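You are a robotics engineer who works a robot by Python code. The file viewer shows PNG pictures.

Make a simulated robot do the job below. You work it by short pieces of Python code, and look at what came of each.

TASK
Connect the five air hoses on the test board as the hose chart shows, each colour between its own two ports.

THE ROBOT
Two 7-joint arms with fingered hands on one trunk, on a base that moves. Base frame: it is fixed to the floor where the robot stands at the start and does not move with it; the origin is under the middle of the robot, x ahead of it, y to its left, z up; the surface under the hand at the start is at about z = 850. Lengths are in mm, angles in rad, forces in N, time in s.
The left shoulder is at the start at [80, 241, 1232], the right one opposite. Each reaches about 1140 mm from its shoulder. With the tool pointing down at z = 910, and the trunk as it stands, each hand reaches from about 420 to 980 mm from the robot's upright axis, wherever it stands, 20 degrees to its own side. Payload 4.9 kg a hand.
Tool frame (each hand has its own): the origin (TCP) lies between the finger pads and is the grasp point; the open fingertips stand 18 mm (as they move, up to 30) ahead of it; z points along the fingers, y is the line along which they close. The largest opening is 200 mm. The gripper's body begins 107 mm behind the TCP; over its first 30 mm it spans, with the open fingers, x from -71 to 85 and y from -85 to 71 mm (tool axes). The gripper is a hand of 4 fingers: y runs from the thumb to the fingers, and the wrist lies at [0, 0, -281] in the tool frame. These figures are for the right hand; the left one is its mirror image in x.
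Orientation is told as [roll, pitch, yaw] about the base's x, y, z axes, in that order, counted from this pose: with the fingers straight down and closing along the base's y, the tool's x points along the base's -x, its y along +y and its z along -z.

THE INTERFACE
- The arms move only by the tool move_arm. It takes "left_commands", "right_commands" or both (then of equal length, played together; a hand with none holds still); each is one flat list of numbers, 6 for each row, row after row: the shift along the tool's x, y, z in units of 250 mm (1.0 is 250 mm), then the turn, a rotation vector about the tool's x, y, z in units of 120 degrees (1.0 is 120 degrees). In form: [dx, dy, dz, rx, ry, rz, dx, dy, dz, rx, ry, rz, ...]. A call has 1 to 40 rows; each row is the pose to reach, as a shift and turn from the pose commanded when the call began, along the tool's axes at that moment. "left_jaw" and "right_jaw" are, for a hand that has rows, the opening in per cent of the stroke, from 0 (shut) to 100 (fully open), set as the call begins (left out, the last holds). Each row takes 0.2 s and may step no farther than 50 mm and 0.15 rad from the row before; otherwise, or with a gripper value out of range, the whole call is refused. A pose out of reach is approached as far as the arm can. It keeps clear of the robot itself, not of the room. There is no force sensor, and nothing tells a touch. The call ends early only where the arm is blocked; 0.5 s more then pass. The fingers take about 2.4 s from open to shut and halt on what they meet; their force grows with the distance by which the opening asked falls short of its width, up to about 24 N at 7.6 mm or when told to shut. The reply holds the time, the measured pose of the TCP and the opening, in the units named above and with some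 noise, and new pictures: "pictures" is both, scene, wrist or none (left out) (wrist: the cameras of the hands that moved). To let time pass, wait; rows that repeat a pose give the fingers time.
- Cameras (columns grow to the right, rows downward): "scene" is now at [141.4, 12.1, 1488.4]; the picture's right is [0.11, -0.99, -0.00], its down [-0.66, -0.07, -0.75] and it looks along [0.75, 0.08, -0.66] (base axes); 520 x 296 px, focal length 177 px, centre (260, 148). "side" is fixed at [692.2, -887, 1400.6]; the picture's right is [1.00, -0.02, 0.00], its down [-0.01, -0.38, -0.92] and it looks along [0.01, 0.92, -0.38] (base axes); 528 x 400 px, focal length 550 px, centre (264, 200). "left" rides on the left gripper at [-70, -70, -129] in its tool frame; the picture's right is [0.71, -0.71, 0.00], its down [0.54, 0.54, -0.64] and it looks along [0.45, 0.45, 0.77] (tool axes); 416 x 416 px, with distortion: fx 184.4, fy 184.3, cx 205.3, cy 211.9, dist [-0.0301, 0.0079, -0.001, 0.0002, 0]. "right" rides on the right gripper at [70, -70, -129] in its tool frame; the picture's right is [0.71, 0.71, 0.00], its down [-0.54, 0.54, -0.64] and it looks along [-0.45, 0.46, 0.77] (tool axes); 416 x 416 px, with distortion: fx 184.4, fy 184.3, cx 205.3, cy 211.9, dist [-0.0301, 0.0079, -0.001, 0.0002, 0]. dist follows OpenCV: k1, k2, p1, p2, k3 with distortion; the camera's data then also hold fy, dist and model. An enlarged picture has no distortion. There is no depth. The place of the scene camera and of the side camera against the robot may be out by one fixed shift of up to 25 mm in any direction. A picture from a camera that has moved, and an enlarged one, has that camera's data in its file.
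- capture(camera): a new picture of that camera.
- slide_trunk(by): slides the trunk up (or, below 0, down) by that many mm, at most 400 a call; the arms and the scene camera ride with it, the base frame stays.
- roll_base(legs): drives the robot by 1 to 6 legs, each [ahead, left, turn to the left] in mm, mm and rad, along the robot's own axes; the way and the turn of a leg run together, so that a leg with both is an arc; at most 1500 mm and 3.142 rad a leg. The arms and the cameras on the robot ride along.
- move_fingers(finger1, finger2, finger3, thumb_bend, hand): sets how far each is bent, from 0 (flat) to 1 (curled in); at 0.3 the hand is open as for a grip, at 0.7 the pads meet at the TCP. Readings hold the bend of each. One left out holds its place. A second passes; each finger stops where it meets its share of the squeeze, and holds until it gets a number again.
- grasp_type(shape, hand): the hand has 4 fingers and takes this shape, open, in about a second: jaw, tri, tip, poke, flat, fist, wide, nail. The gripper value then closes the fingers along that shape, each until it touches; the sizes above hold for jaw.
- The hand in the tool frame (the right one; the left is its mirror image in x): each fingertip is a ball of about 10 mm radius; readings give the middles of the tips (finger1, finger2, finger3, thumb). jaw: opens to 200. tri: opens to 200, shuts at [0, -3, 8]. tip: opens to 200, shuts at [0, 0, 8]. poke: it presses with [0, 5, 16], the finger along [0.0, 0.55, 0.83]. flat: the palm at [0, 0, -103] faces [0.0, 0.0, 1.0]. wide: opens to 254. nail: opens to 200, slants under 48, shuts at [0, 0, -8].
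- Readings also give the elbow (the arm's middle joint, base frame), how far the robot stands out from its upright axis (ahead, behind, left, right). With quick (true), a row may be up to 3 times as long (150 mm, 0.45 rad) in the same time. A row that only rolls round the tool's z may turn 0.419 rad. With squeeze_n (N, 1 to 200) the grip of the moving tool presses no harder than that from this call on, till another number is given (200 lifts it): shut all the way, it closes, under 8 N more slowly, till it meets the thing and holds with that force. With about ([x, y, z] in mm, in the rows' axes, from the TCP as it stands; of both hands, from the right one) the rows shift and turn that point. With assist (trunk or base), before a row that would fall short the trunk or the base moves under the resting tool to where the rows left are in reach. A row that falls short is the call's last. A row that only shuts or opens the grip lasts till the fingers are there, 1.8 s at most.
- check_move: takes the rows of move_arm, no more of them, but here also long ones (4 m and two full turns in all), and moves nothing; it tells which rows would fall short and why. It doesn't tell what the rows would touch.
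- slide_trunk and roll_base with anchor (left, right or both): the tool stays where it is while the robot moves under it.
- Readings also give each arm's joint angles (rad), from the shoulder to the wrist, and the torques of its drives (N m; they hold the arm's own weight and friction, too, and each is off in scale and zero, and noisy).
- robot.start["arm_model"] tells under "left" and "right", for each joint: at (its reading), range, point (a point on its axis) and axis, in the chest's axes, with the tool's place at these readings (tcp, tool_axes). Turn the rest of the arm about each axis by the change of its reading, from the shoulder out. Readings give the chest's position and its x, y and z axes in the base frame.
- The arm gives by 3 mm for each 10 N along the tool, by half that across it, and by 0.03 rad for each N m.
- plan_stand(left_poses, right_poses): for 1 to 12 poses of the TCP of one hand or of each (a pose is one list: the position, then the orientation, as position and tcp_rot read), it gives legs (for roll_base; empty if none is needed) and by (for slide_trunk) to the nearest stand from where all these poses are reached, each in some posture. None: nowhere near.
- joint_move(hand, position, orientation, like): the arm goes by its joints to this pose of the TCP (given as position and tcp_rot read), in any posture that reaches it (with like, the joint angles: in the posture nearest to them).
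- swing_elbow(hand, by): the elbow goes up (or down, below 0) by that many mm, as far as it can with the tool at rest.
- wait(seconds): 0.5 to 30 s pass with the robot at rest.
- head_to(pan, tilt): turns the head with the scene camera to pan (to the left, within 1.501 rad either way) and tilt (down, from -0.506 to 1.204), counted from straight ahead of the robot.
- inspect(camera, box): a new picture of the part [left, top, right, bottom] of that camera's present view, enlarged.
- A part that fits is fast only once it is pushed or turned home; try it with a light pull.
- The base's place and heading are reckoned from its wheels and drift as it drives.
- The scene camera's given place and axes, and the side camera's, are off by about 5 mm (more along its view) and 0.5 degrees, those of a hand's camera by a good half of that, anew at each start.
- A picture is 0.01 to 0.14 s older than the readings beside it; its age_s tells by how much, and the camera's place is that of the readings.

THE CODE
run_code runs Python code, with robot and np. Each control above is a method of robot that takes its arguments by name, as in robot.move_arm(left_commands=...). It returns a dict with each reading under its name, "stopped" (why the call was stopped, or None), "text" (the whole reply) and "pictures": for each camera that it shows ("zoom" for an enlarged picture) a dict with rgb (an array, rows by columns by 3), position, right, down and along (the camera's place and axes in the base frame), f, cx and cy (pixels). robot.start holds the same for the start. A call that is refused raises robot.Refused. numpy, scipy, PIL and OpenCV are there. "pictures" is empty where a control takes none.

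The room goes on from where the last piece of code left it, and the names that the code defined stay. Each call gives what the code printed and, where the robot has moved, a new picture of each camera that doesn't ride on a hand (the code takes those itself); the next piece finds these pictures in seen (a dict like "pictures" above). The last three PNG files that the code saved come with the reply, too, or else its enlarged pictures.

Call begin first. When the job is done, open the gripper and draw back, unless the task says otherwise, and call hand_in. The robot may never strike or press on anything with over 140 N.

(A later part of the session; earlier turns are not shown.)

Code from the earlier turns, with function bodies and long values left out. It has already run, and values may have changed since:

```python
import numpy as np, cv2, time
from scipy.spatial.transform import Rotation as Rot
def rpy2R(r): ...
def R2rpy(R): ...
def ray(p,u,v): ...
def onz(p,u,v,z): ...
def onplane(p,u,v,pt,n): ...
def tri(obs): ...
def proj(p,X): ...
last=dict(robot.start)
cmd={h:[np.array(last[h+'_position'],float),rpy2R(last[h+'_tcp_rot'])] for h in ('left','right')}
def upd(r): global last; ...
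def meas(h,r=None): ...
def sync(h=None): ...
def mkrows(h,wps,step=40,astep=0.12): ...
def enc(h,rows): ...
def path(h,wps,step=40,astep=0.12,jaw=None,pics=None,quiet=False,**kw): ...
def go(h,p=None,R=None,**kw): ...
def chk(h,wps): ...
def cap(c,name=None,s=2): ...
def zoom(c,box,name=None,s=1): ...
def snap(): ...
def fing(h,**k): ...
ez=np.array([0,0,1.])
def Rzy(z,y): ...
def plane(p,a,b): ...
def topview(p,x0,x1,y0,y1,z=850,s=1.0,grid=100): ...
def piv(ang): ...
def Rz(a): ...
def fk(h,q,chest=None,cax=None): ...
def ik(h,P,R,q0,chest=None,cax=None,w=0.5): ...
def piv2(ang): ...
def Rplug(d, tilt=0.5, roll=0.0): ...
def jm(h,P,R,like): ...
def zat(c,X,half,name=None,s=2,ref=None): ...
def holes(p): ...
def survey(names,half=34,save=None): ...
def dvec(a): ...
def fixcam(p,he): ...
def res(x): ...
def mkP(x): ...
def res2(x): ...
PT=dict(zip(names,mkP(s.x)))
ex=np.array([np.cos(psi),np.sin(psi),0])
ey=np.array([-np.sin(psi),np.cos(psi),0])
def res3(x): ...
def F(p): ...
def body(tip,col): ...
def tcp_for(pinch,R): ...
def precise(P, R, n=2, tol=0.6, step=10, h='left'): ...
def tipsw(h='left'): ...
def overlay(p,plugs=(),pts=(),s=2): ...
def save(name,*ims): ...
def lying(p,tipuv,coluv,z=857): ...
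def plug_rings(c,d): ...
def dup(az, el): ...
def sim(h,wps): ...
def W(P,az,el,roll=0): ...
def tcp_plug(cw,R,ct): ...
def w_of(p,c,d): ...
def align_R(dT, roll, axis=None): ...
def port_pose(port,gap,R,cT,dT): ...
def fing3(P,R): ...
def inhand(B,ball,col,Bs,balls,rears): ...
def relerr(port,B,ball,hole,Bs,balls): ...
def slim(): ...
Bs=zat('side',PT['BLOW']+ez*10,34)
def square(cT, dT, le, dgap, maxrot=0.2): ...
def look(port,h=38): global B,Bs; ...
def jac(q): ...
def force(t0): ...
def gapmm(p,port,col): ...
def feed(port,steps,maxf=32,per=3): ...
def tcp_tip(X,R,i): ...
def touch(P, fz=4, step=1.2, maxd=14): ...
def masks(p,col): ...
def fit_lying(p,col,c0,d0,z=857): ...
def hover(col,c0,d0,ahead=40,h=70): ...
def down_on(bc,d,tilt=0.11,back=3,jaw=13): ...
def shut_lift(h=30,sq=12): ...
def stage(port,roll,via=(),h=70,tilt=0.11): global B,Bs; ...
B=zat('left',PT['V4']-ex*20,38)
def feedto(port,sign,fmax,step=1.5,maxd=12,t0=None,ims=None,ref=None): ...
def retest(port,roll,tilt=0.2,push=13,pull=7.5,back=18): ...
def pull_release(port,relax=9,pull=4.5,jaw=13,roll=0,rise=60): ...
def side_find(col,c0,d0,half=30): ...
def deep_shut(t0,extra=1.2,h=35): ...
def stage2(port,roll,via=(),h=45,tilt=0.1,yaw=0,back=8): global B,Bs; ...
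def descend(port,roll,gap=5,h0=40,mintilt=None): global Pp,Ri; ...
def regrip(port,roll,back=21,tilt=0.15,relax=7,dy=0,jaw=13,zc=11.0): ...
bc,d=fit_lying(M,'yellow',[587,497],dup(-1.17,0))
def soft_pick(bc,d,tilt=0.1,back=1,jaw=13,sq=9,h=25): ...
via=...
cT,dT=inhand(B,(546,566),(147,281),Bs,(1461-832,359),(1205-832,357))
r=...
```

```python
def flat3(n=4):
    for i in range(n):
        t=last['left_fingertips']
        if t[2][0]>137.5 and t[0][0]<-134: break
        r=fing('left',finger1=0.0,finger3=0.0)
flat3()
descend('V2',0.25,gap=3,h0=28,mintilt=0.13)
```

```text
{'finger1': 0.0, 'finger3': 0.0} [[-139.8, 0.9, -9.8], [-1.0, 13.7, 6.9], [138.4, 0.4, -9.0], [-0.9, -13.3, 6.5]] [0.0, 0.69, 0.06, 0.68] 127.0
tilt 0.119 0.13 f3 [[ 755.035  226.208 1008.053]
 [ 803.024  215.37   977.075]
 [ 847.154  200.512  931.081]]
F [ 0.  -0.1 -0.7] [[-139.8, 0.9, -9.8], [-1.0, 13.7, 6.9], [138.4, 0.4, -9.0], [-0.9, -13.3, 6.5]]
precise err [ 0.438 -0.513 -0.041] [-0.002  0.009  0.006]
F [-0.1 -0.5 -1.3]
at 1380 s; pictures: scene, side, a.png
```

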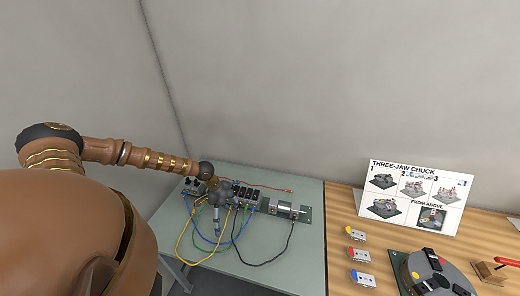

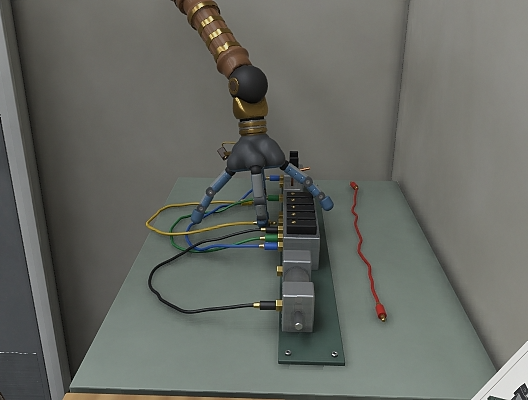

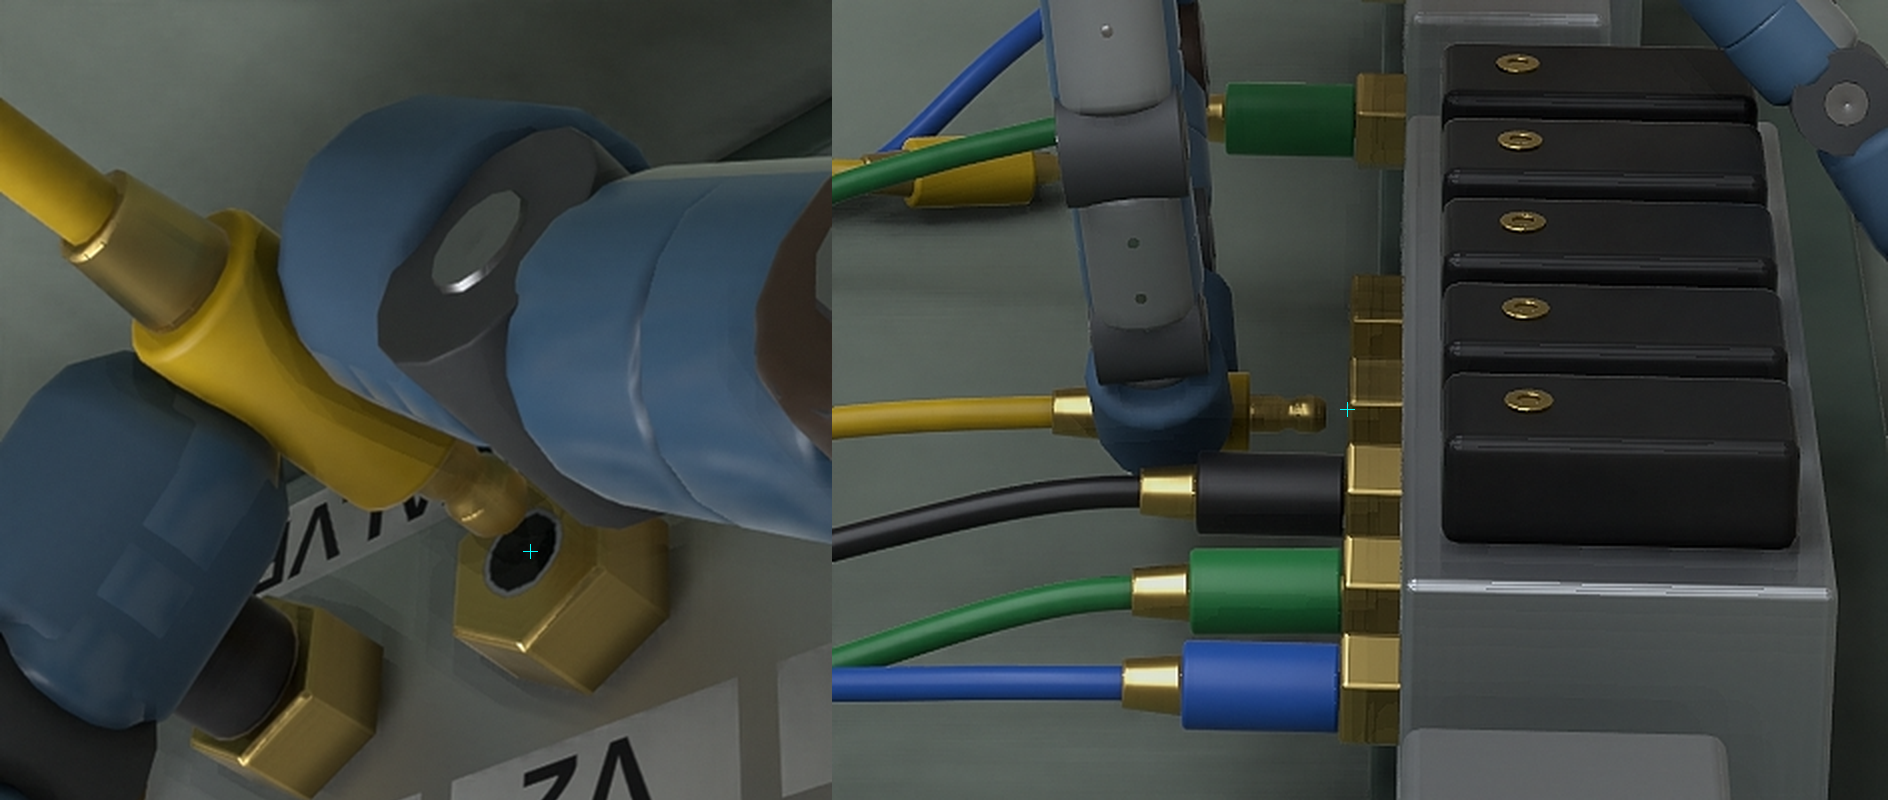

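```python
le,gap=relerr('V2',B,(492,502),(523,552),Bs,(1308-832,413))
square(cT,dT,le,gap-0.5,maxrot=0.02)
feed('V2',[2.5,5,8,11,13,15],maxf=8)
```

```text
hole [743.11  195.864 893.55 ] [0.5, 0.5] ball [736.208 197.801 891.957] [0.1, 0.1] ball-hole lateral (y,z) [ 1.446 -1.639] gap 3.7
turn 0.009
2.5 moved [ 1.2 -1.   0.4] F [0.1 0.2 0.1] [-1.0, 13.7, 6.9] [-0.9, -13.3, 6.5]
5 moved [ 3.3 -0.7  0.4] F [ 2.3 -0.1  0.5] [-0.9, 13.4, 7.1] [-0.9, -13.3, 6.5]
8 moved [ 6.8 -0.4 -0.5] F [ 4.6 -0.8  0.5] [-0.9, 13.4, 7.1] [-0.9, -13.3, 6.5]
11 moved [ 9.5 -0.3  0.7] F [ 4.2 -1.  -0. ] [-2.0, 13.8, 7.0] [-0.9, -13.3, 6.5]
13 moved [11.1 -0.1  0.4] F [ 6.5 -1.2  0.2] [-2.0, 13.8, 7.0] [-0.9, -13.3, 6.5]
15 moved [14.   1.  -0.8] F [ 6.8 -1.4 -0.2] [-2.6, 13.3, 6.9] [-0.9, -13.3, 6.5]
at 1389 s; pictures: scene, side, b.png, a.png
```

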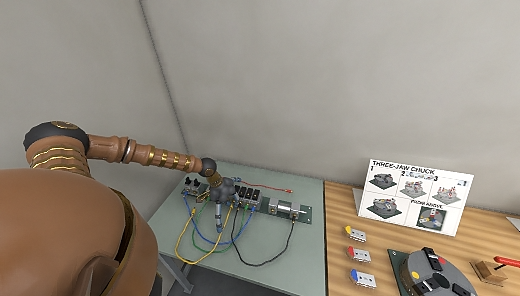

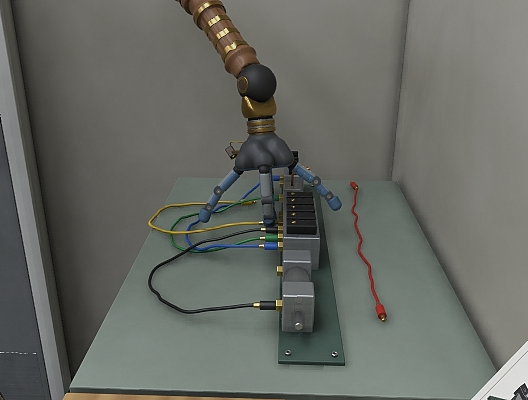

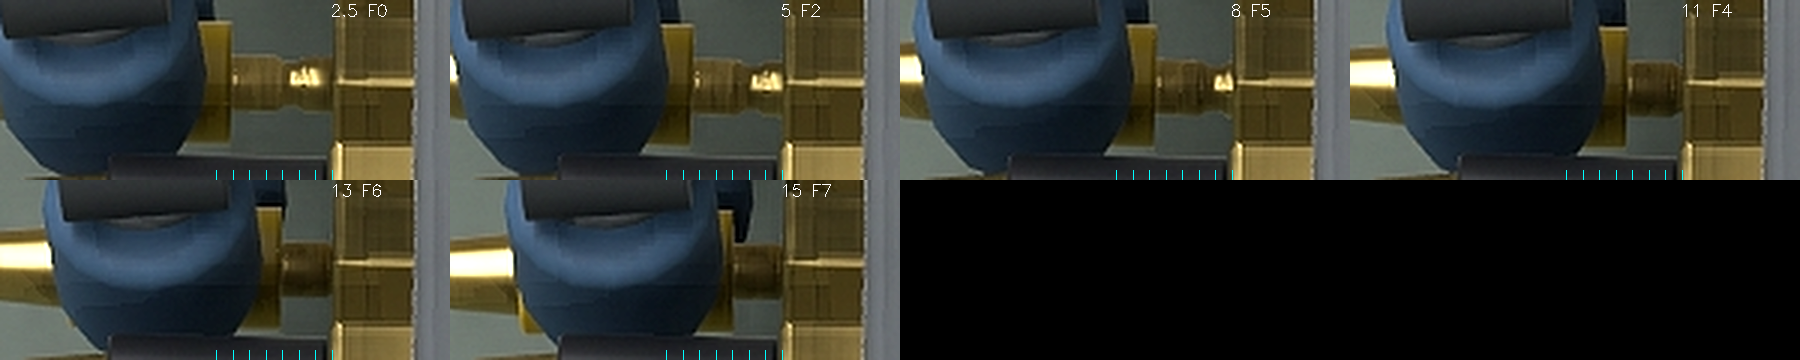

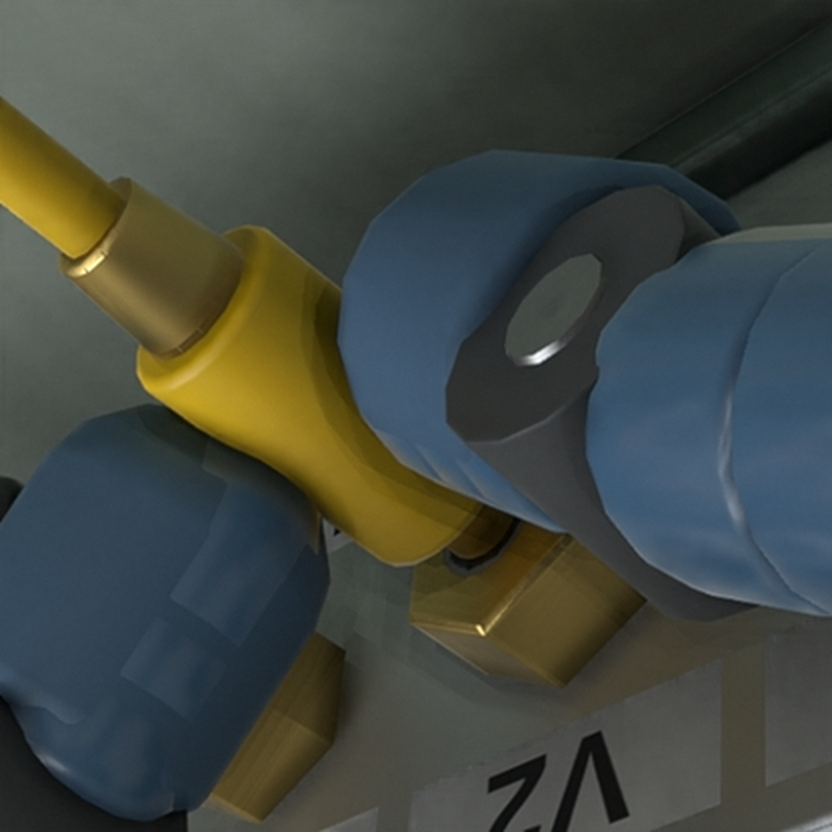

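```python
regrip('V2',0.3,back=22,tilt=0.16,relax=4,jaw=11,dy=-0.3,zc=10.5)
feed('V2',[3,6,8,10,12,14,16,18],maxf=19)
```

```text
precise err [ 0.363  0.114 -0.403] [-0.002  0.001  0.006]
{'finger1': 0.0, 'finger3': 0.0} [[-138.7, -0.4, -9.5], [-0.1, 14.7, 7.8], [139.0, 0.1, -7.3], [0.0, -12.7, 8.4]] [0.08, 0.68, 0.01, 0.68] 125.7
3 moved [ 0.   1.4 -0.1] F [ 6.6 -1.1 -0.2] [-1.0, 13.7, 7.9] [0.0, -12.7, 8.4]
6 moved [ 1.5  1.4 -0.2] F [10.3 -2.  -0.8] [-2.5, 13.9, 8.2] [0.0, -12.7, 8.4]
8 moved [ 2.   2.9 -0.8] F [14.  -2.5 -0. ] [-2.5, 13.9, 8.2] [0.0, -12.7, 8.4]
10 moved [ 2.5  1.6 -0.9] F [15.5 -2.8 -0. ] [-3.9, 14.0, 7.5] [0.0, -12.7, 8.4]
12 moved [ 5.2  1.  -0.9] F [17.4 -3.8 -0.6] [-5.1, 14.0, 6.6] [0.0, -12.7, 8.4]
14 moved [ 7.   0.3 -0.5] F [18.6 -4.2 -0.8] [-6.2, 14.4, 6.7] [0.0, -12.7, 8.4]
16 moved [ 8.4  1.6 -0.2] F [19.9 -3.9 -0.7] [-8.7, 14.0, 7.0] [0.0, -12.7, 8.4]
at 1405 s; pictures: scene, side, c.png, b.png, a.png
```

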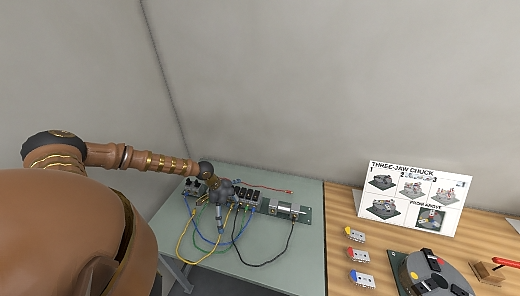

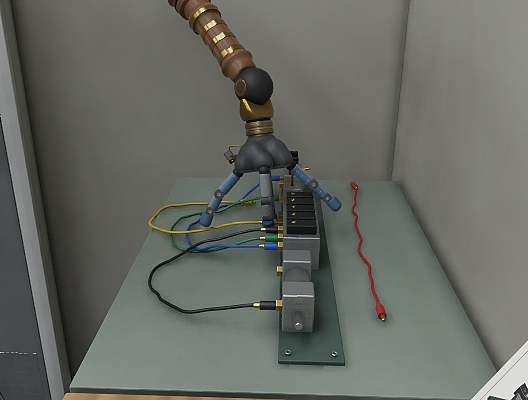

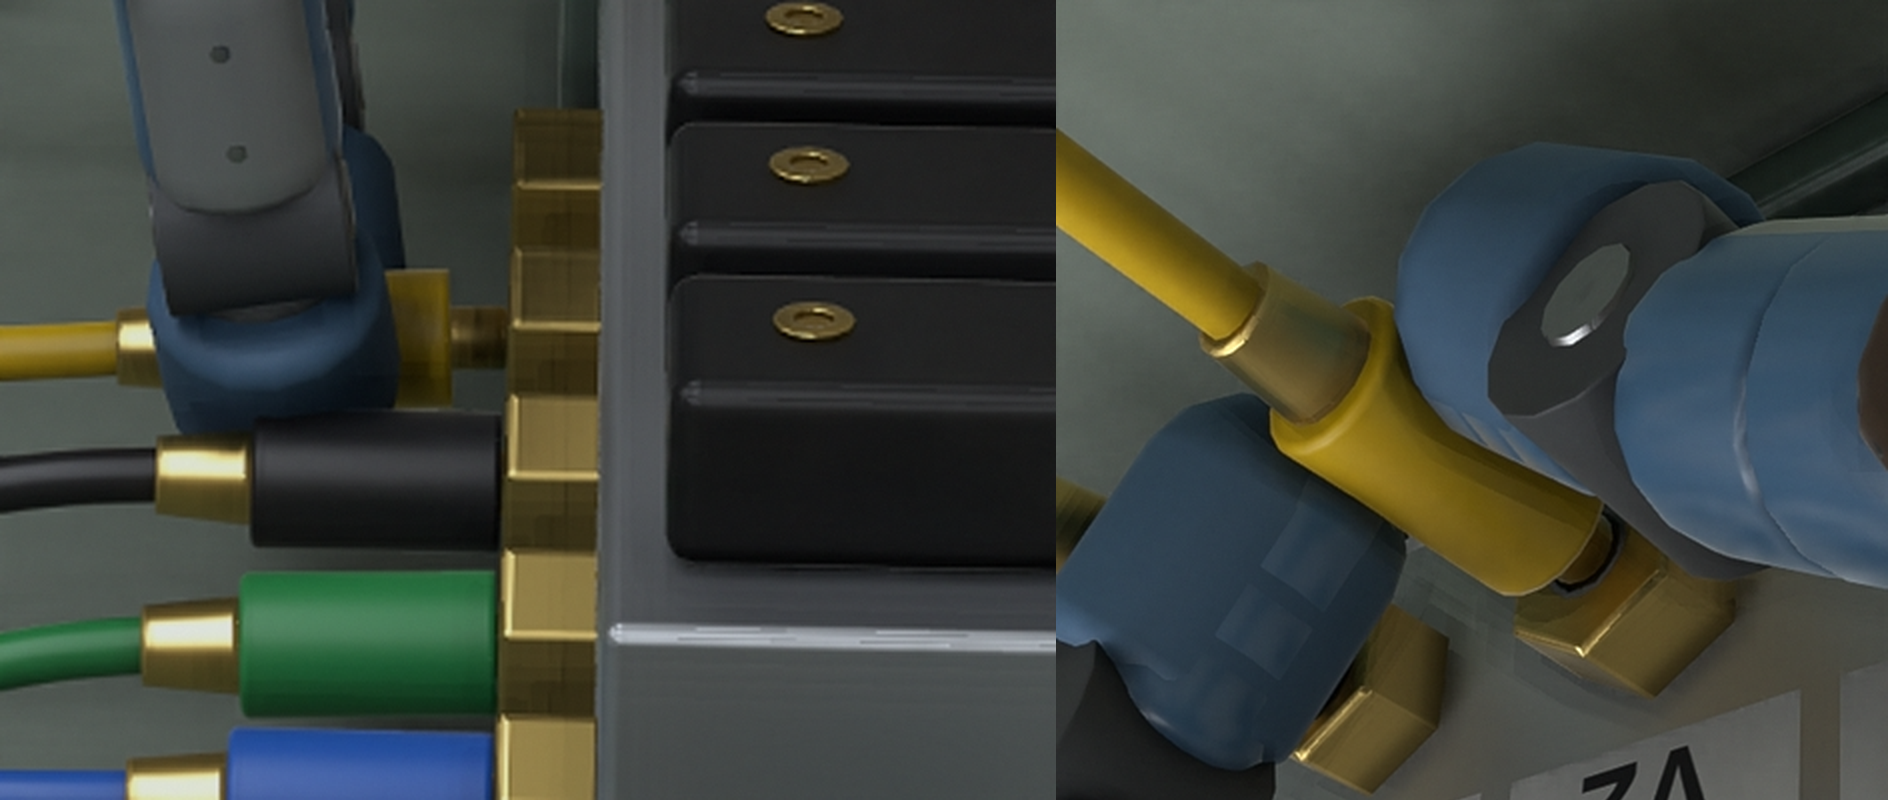

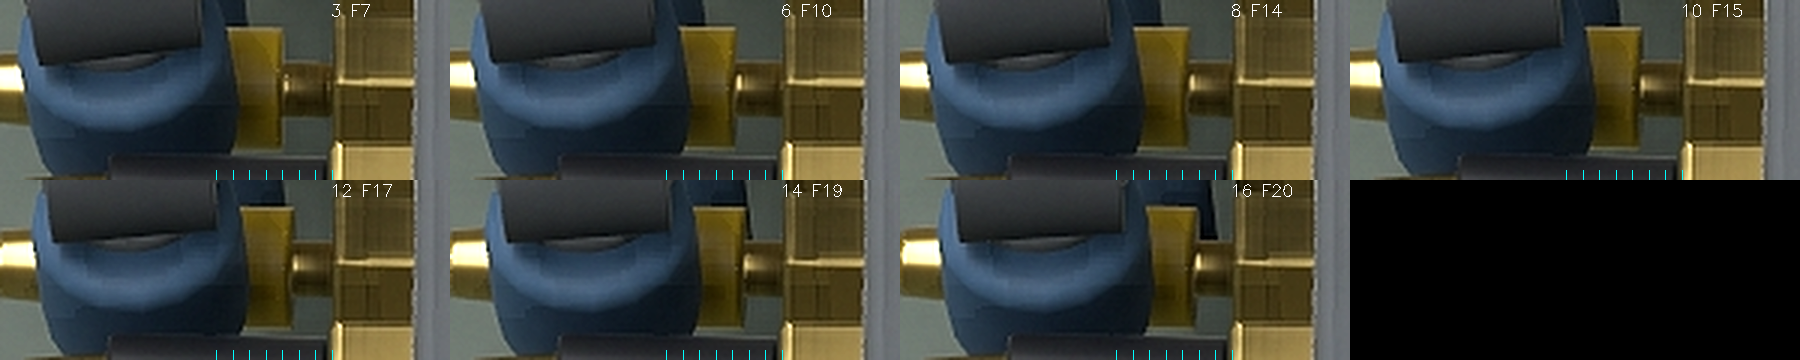

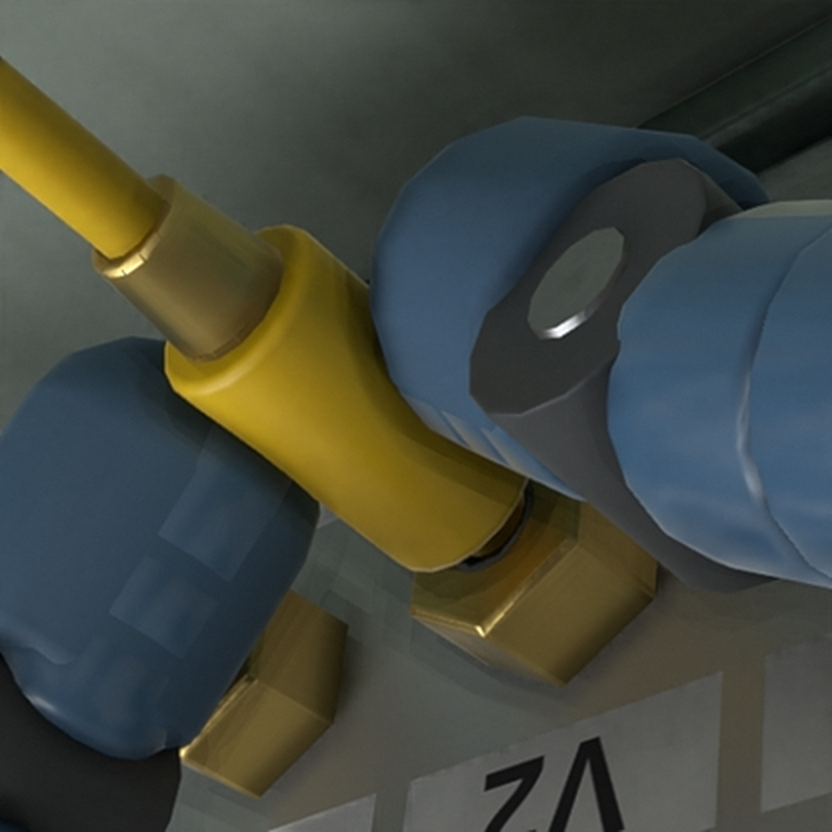

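```python
r=go('left',cmd['left'][0]-ey*1.3,quiet=True);r=upd(robot.wait(seconds=0.5));print(r['left_fingertips'])
r=go('left',cmd['left'][0]-ey*1.2,quiet=True)
feed('V2',[0.2,1.5,3],maxf=4)
```

```text
[[-138.7, -0.4, -9.5], [-8.7, 14.0, 7.0], [139.0, 0.1, -7.3], [0.0, -12.7, 8.4]]
0.2 moved [ 0.   0.  -0.1] F [ 0.  -0.1  0. ] [-8.7, 14.0, 7.0] [-0.2, -13.4, 7.6]
1.5 moved [0.9 0.3 0.4] F [ 1.7 -0.2  0.4] [-8.6, 13.4, 7.2] [-0.2, -13.4, 7.6]
3 moved [0.8 0.3 0.8] F [ 3.4 -0.2  0.5] [-8.8, 12.7, 7.5] [-0.2, -13.4, 7.6]
at 1411 s; pictures: scene, side, b.png, a.png
```

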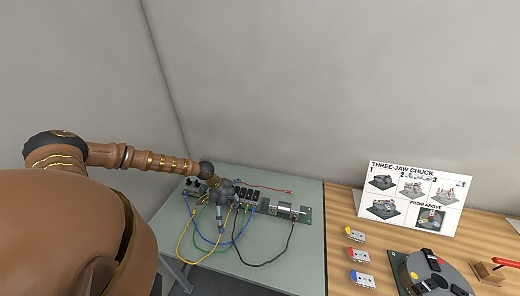

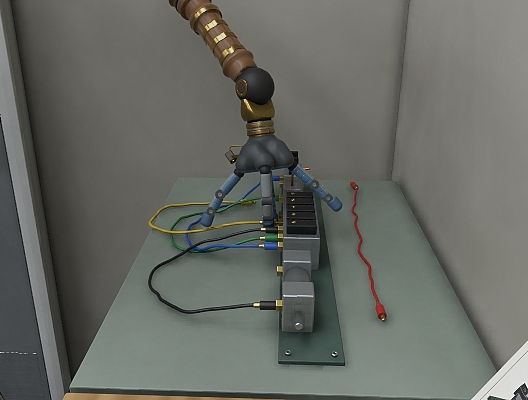

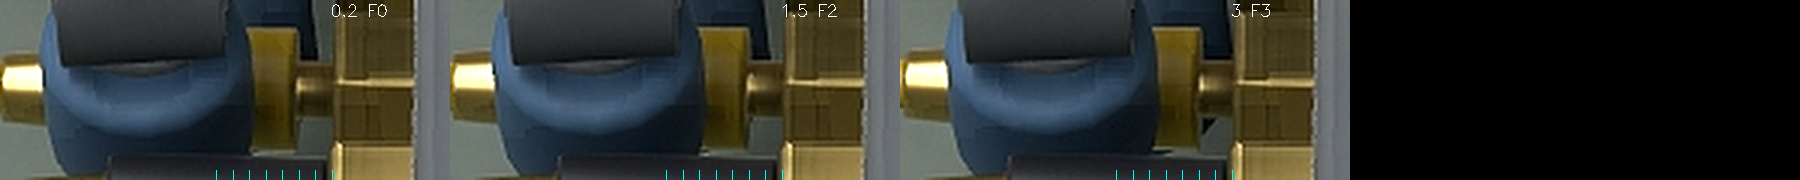

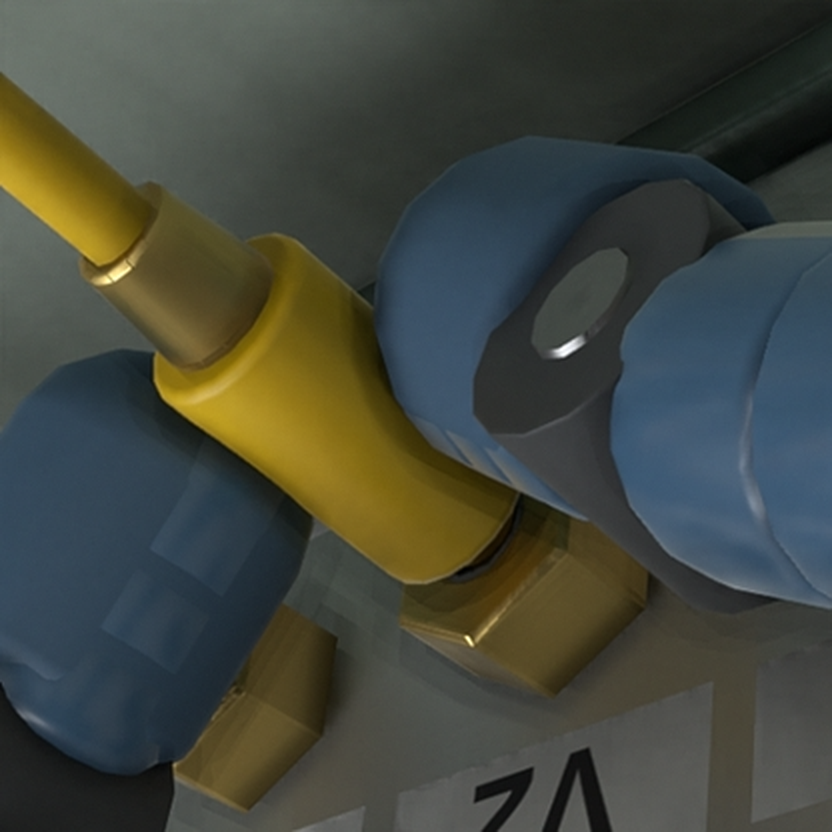

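```python
feed('V2',[1.5,3,4.5],maxf=5)
```

```text
1.5 moved [ 1.4 -0.1 -1.4] F [ 1.2 -0.3 -1.1] [-9.8, 13.0, 5.6] [-0.2, -13.4, 7.6]
3 moved [ 3.7  0.4 -0.9] F [ 1.4 -0.7  0.9] [-10.8, 12.9, 5.8] [-0.2, -13.4, 7.6]
4.5 moved [ 5.3 -0.9  0.1] F [0.9 0.7 1.1] [-10.8, 12.9, 5.8] [-0.2, -13.4, 7.6]
at 1414 s; pictures: scene, side, b.png, a.png
```

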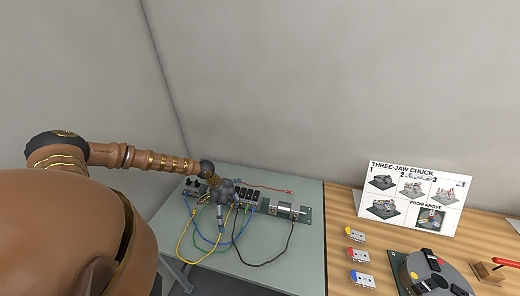

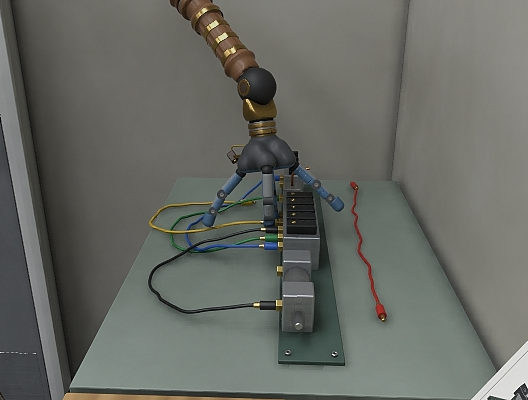

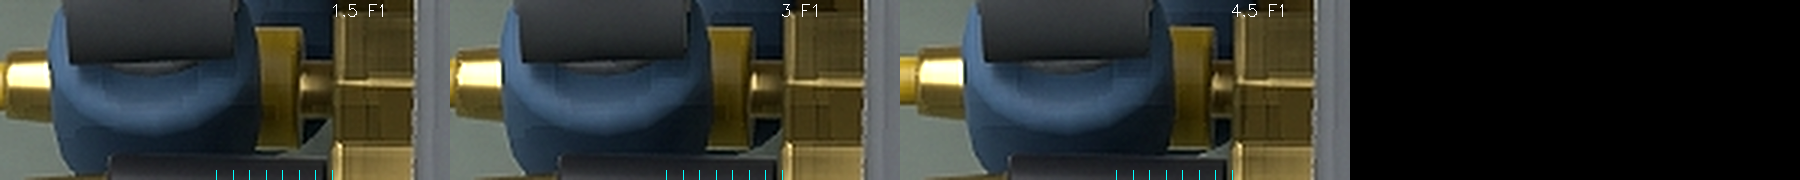

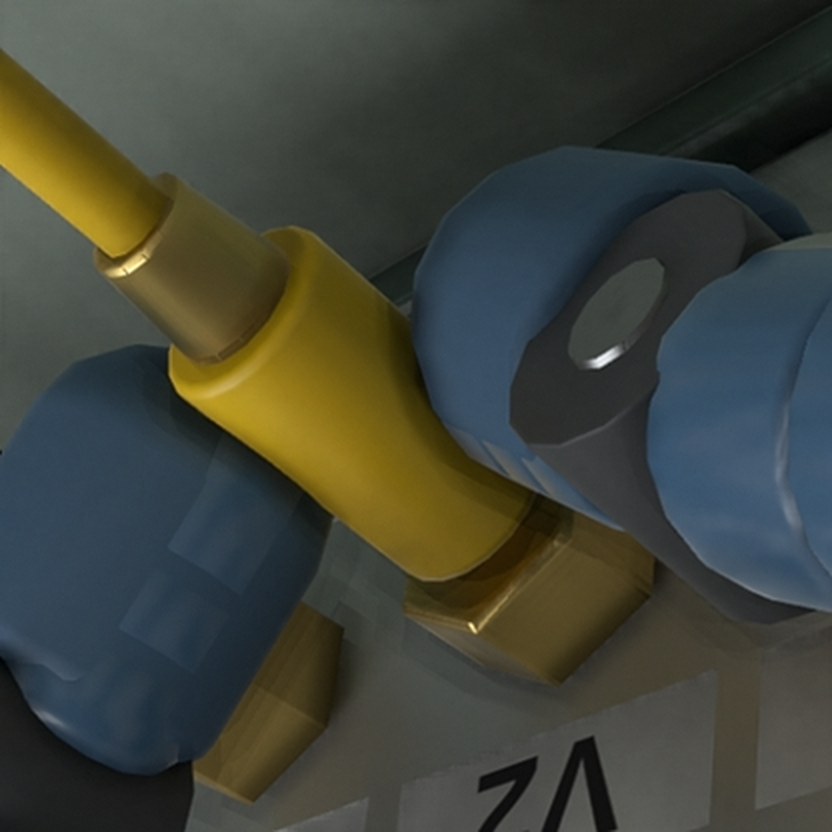

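```python
def regrip(port,roll,back=21,tilt=0.15,relax=7,dy=0,jaw=13,zc=11.0,yaw=0):
    if relax: r=go('left',cmd['left'][0]-ex*relax,step=3,quiet=True)
    r=go('left',jaw=jaw,quiet=True);r=upd(robot.wait(seconds=0.5))
    R=Rplug(ex,tilt,roll);R=Rot.from_rotvec(-R[:,2]*yaw).as_matrix()@R;P=PT[port]-ex*back+ey*dy-R@np.array([0,0,zc])
    r=go('left',P,R,step=3,astep=0.03,quiet=True);r=upd(robot.wait(seconds=0.5));precise(P,R,n=2)
    As=zat('side',PT[port],20)
    r=go('left',jaw=0,squeeze_n=200,quiet=True);r=fing('left',finger1=0.0,finger3=0.0)
    save('c.png',overlay(As),overlay(zat('left',PT[port]-ex*20,38)))
regrip('V2',0.33,back=20,tilt=0.16,relax=12,jaw=11,dy=-0.8,zc=11,yaw=0.1)
feed('V2',[3,6,8,10,12,14],maxf=19)
```

```text
precise err [-0.251 -0.426 -0.874] [-0.001  0.006 -0.001]
{'finger1': 0.0, 'finger3': 0.0} [[-141.0, 0.0, -9.6], [-0.4, 13.6, 8.0], [146.3, 0.3, -12.9], [0.3, -14.6, 6.9]] [0.0, 0.69, 0.0, 0.68] 127.7
3 moved [ 0.6  0.  -0.1] F [5.  0.6 1.2] [-0.4, 13.6, 8.0] [0.3, -14.6, 6.9]
6 moved [ 1.5  1.  -1.1] F [11.9 -0.7  0.9] [-0.5, 13.6, 8.3] [0.3, -14.6, 6.9]
8 moved [ 2.9  0.8 -0.5] F [12.6 -0.9  0.8] [-1.7, 12.5, 6.8] [0.3, -14.6, 6.9]
10 moved [5.5 1.1 0.2] F [14.  -1.5 -0.2] [-2.8, 13.2, 7.0] [0.0, -13.8, 7.8]
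12 moved [ 6.3  1.1 -1.8] F [14.5 -1.   0.6] [-4.7, 12.6, 6.6] [0.0, -13.8, 7.8]
14 moved [7.8 0.5 0.4] F [16.2 -1.4  0. ] [-4.7, 13.1, 7.1] [0.0, -13.8, 7.8]
at 1431 s; pictures: scene, side, c.png, b.png, a.png
```

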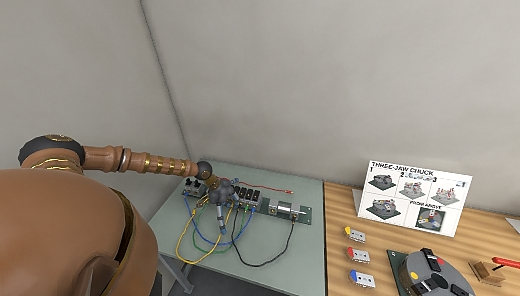

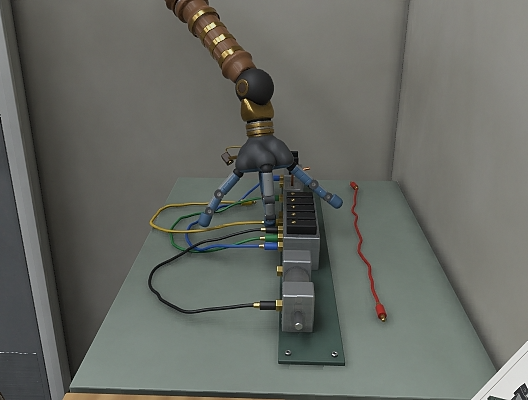

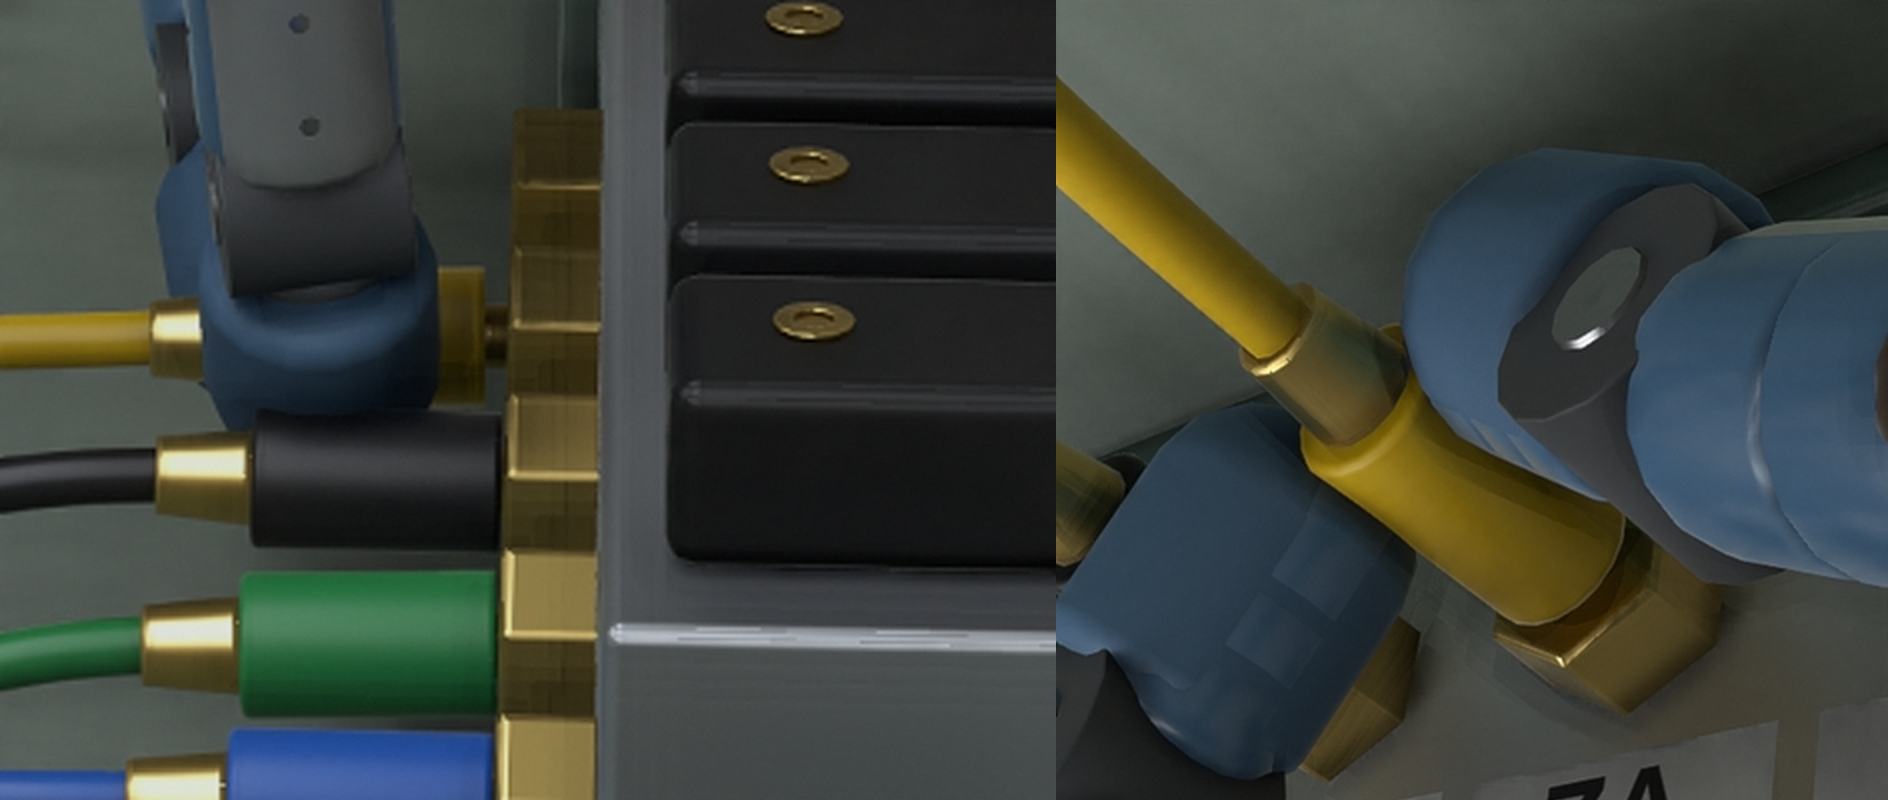

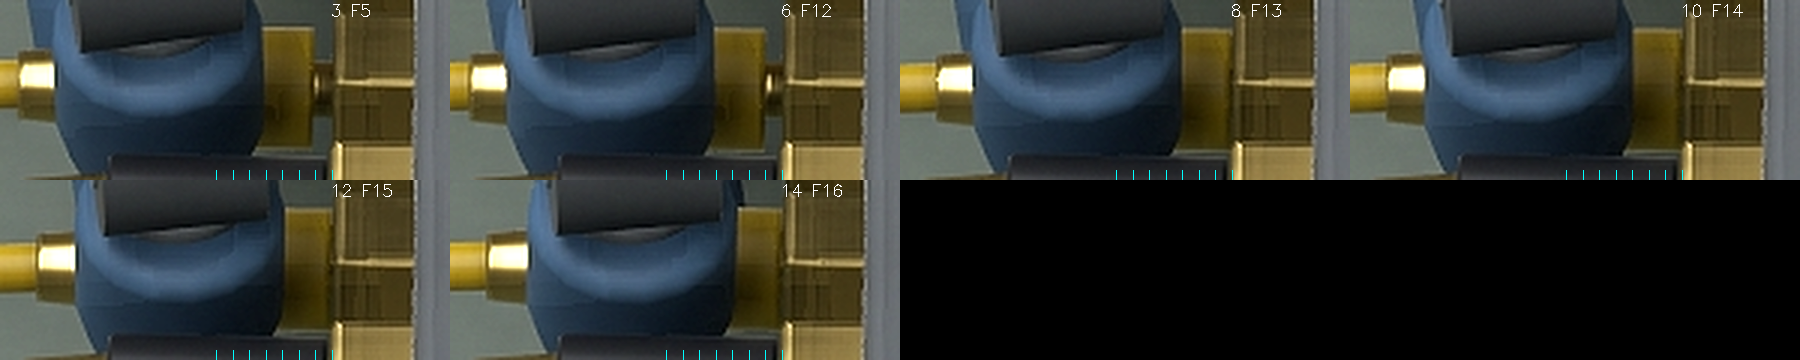

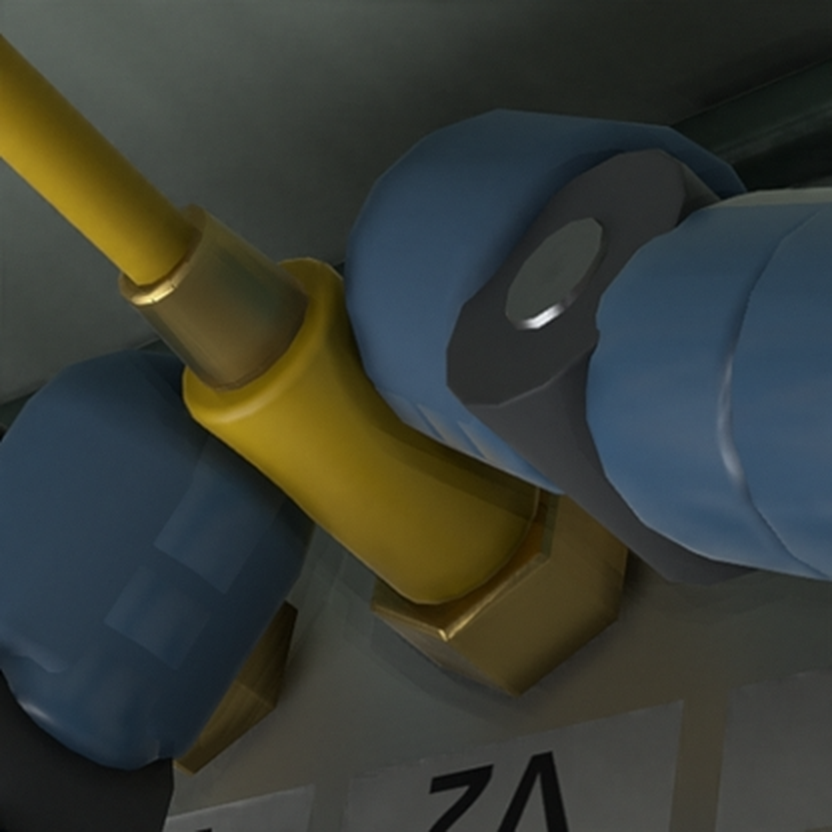

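```python
pull_release('V2',relax=8,jaw=11)
r=path('left',[(cmd['left'][0]+ez*60-ex*10,Rplug(ex,0.1,0.1)),W([680,400,1040],0,0.1)],step=25,jaw=13);r=upd(robot.wait(seconds=0.5));print(r['left_joint angles'])
ref=cap('left');save('c.png',overlay(ref),topview(F(ref),380,800,150,570,857,2.0,20))
```

```text
neutral [-4.4, 12.7, 6.8] [0.0, -13.8, 7.8]
  -1.5 F [-4.3  0.5  1. ] [-3.2, 13.2, 7.2] [0.0, -13.8, 7.8]
  -3.0 F [-5.6  1.9 -0.3] [-3.2, 13.2, 7.2] [0.0, -13.8, 7.8]
  -4.5 F [-9.6  1.9 -0.1] [-3.2, 13.2, 7.2] [0.0, -13.8, 7.8]
left at [ 679.7  399.8 1039.3] rpy [0.003 0.095 3.082] err [-0.3 -0.2 -0.7] 0.006 w 26.2 t 1443.6
[1.641, 1.913, -2.173, 2.047, 1.581, -0.808, -1.019]
at 1444 s; pictures: scene, side, b.png, a.png, c.png
```

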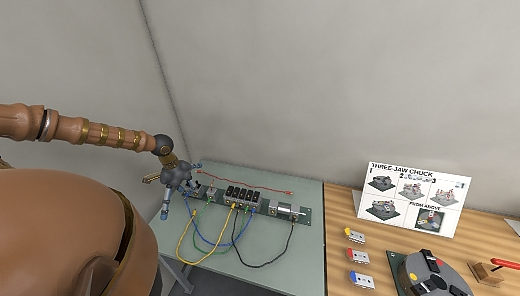

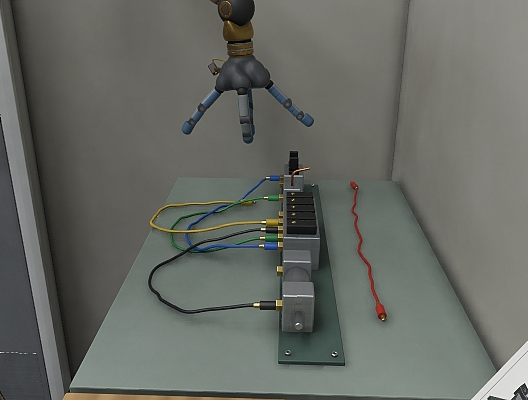

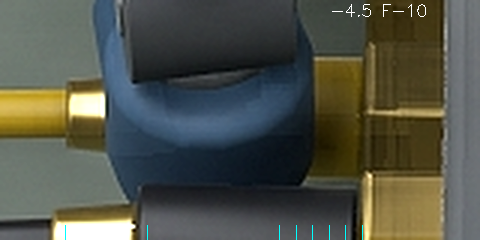

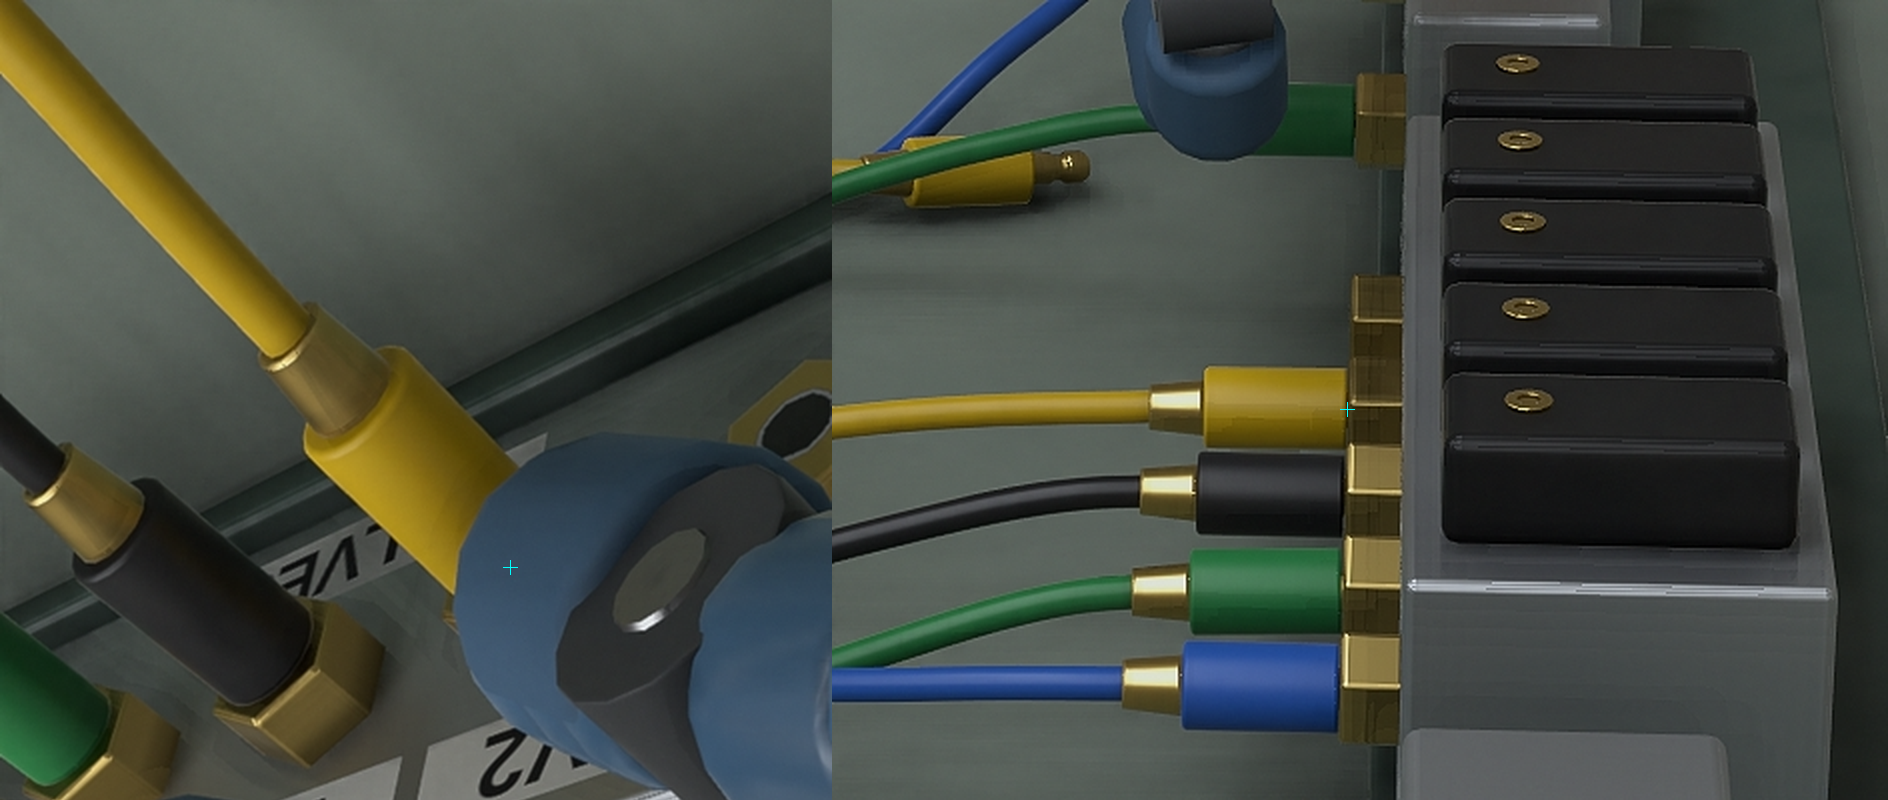

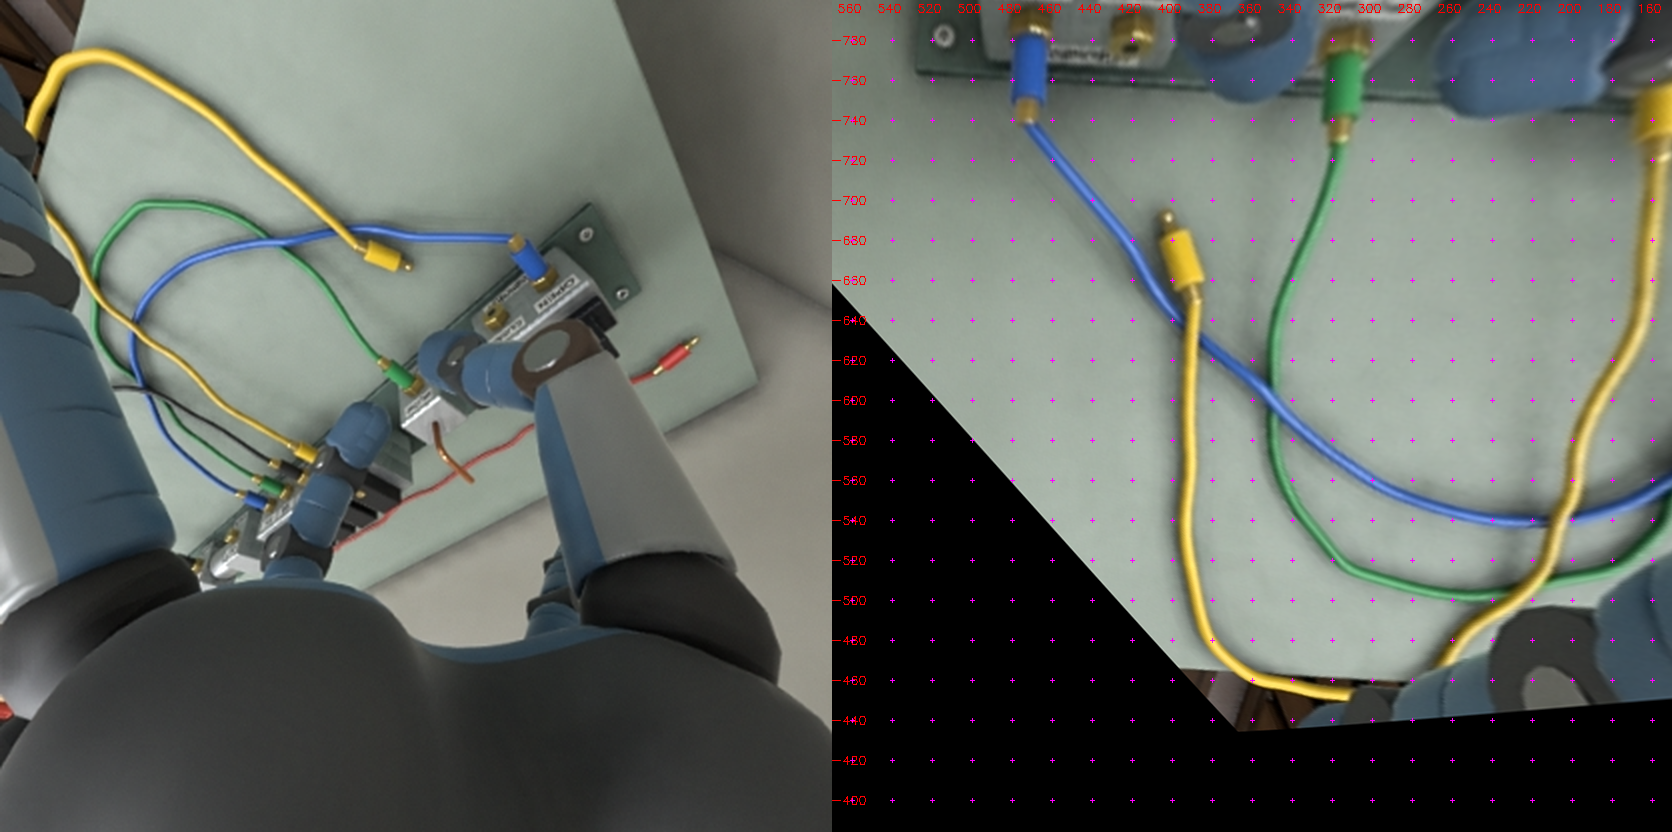

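```python
R=Rplug(ex,-0.3,0)
X=np.array([695,419,863.])
wp=[W([620,420,1030],0,0),(tcp_tip(X+ez*90,R,2),R),(tcp_tip(X+ez*25,R,2),R)]
if sim('left',wp+[(tcp_tip(X,R,2),R),(tcp_tip(X-ey*25,R,2),R)]):
    r=path('left',wp,step=20);r=upd(robot.wait(seconds=0.5));print(tipsw()[2],r['left_joint angles'])
    r=go('left',tcp_tip(X,R,2),R,step=5);r=upd(robot.wait(seconds=0.5));print(tipsw()[2])
    S=zat('side',[680,400,865],25)
    r=go('left',tcp_tip(X+[2,-22,0],R,2),R,step=3);print(tipsw()[2]);r=upd(robot.wait(seconds=0.5))
    r=go('left',cmd['left'][0]+[0,3,60],R,step=8)
    r=path('left',[W([620,400,1030],0,0),W([690,385,1000],-0.05,0.1)],step=20);r=upd(robot.wait(seconds=0.5))
    ref=cap('left');save('c.png',overlay(ref),topview(F(ref),560,840,280,520,857,3.0,20));save('a.png',overlay(S))
```

```text
left at [554.3 428.5 919.6] rpy [ 0.006 -0.303  3.086] err [-1.384  0.481  0.034] 0.009 w 26.2 t 1447.0
[695.066 420.693 886.917] [1.557, 1.737, -2.402, 1.899, 1.649, -0.997, -1.134]
left at [555.5 429.2 895.3] rpy [ 0.004 -0.303  3.086] err [-0.184  1.181  0.734] 0.008 w 26.2 t 1449.0
[694.466 420.793 863.217]
left at [557.6 406.  892.9] rpy [ 0.004 -0.303  3.086] err [-0.084 -0.019 -1.666] 0.008 w 26.2 t 1451.7
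[695.955 398.64  859.852]
left at [558.8 409.3 954.6] rpy [ 0.004 -0.301  3.086] err [1.116 0.281 0.034] 0.007 w 26.2 t 1454.6
left at [688.6 385.4 999.3] rpy [0.002 0.091 3.034] err [-1.4  0.4 -0.7] 0.01 w 26.2 t 1457.1
at 1458 s; pictures: scene, side, c.png, a.png
```

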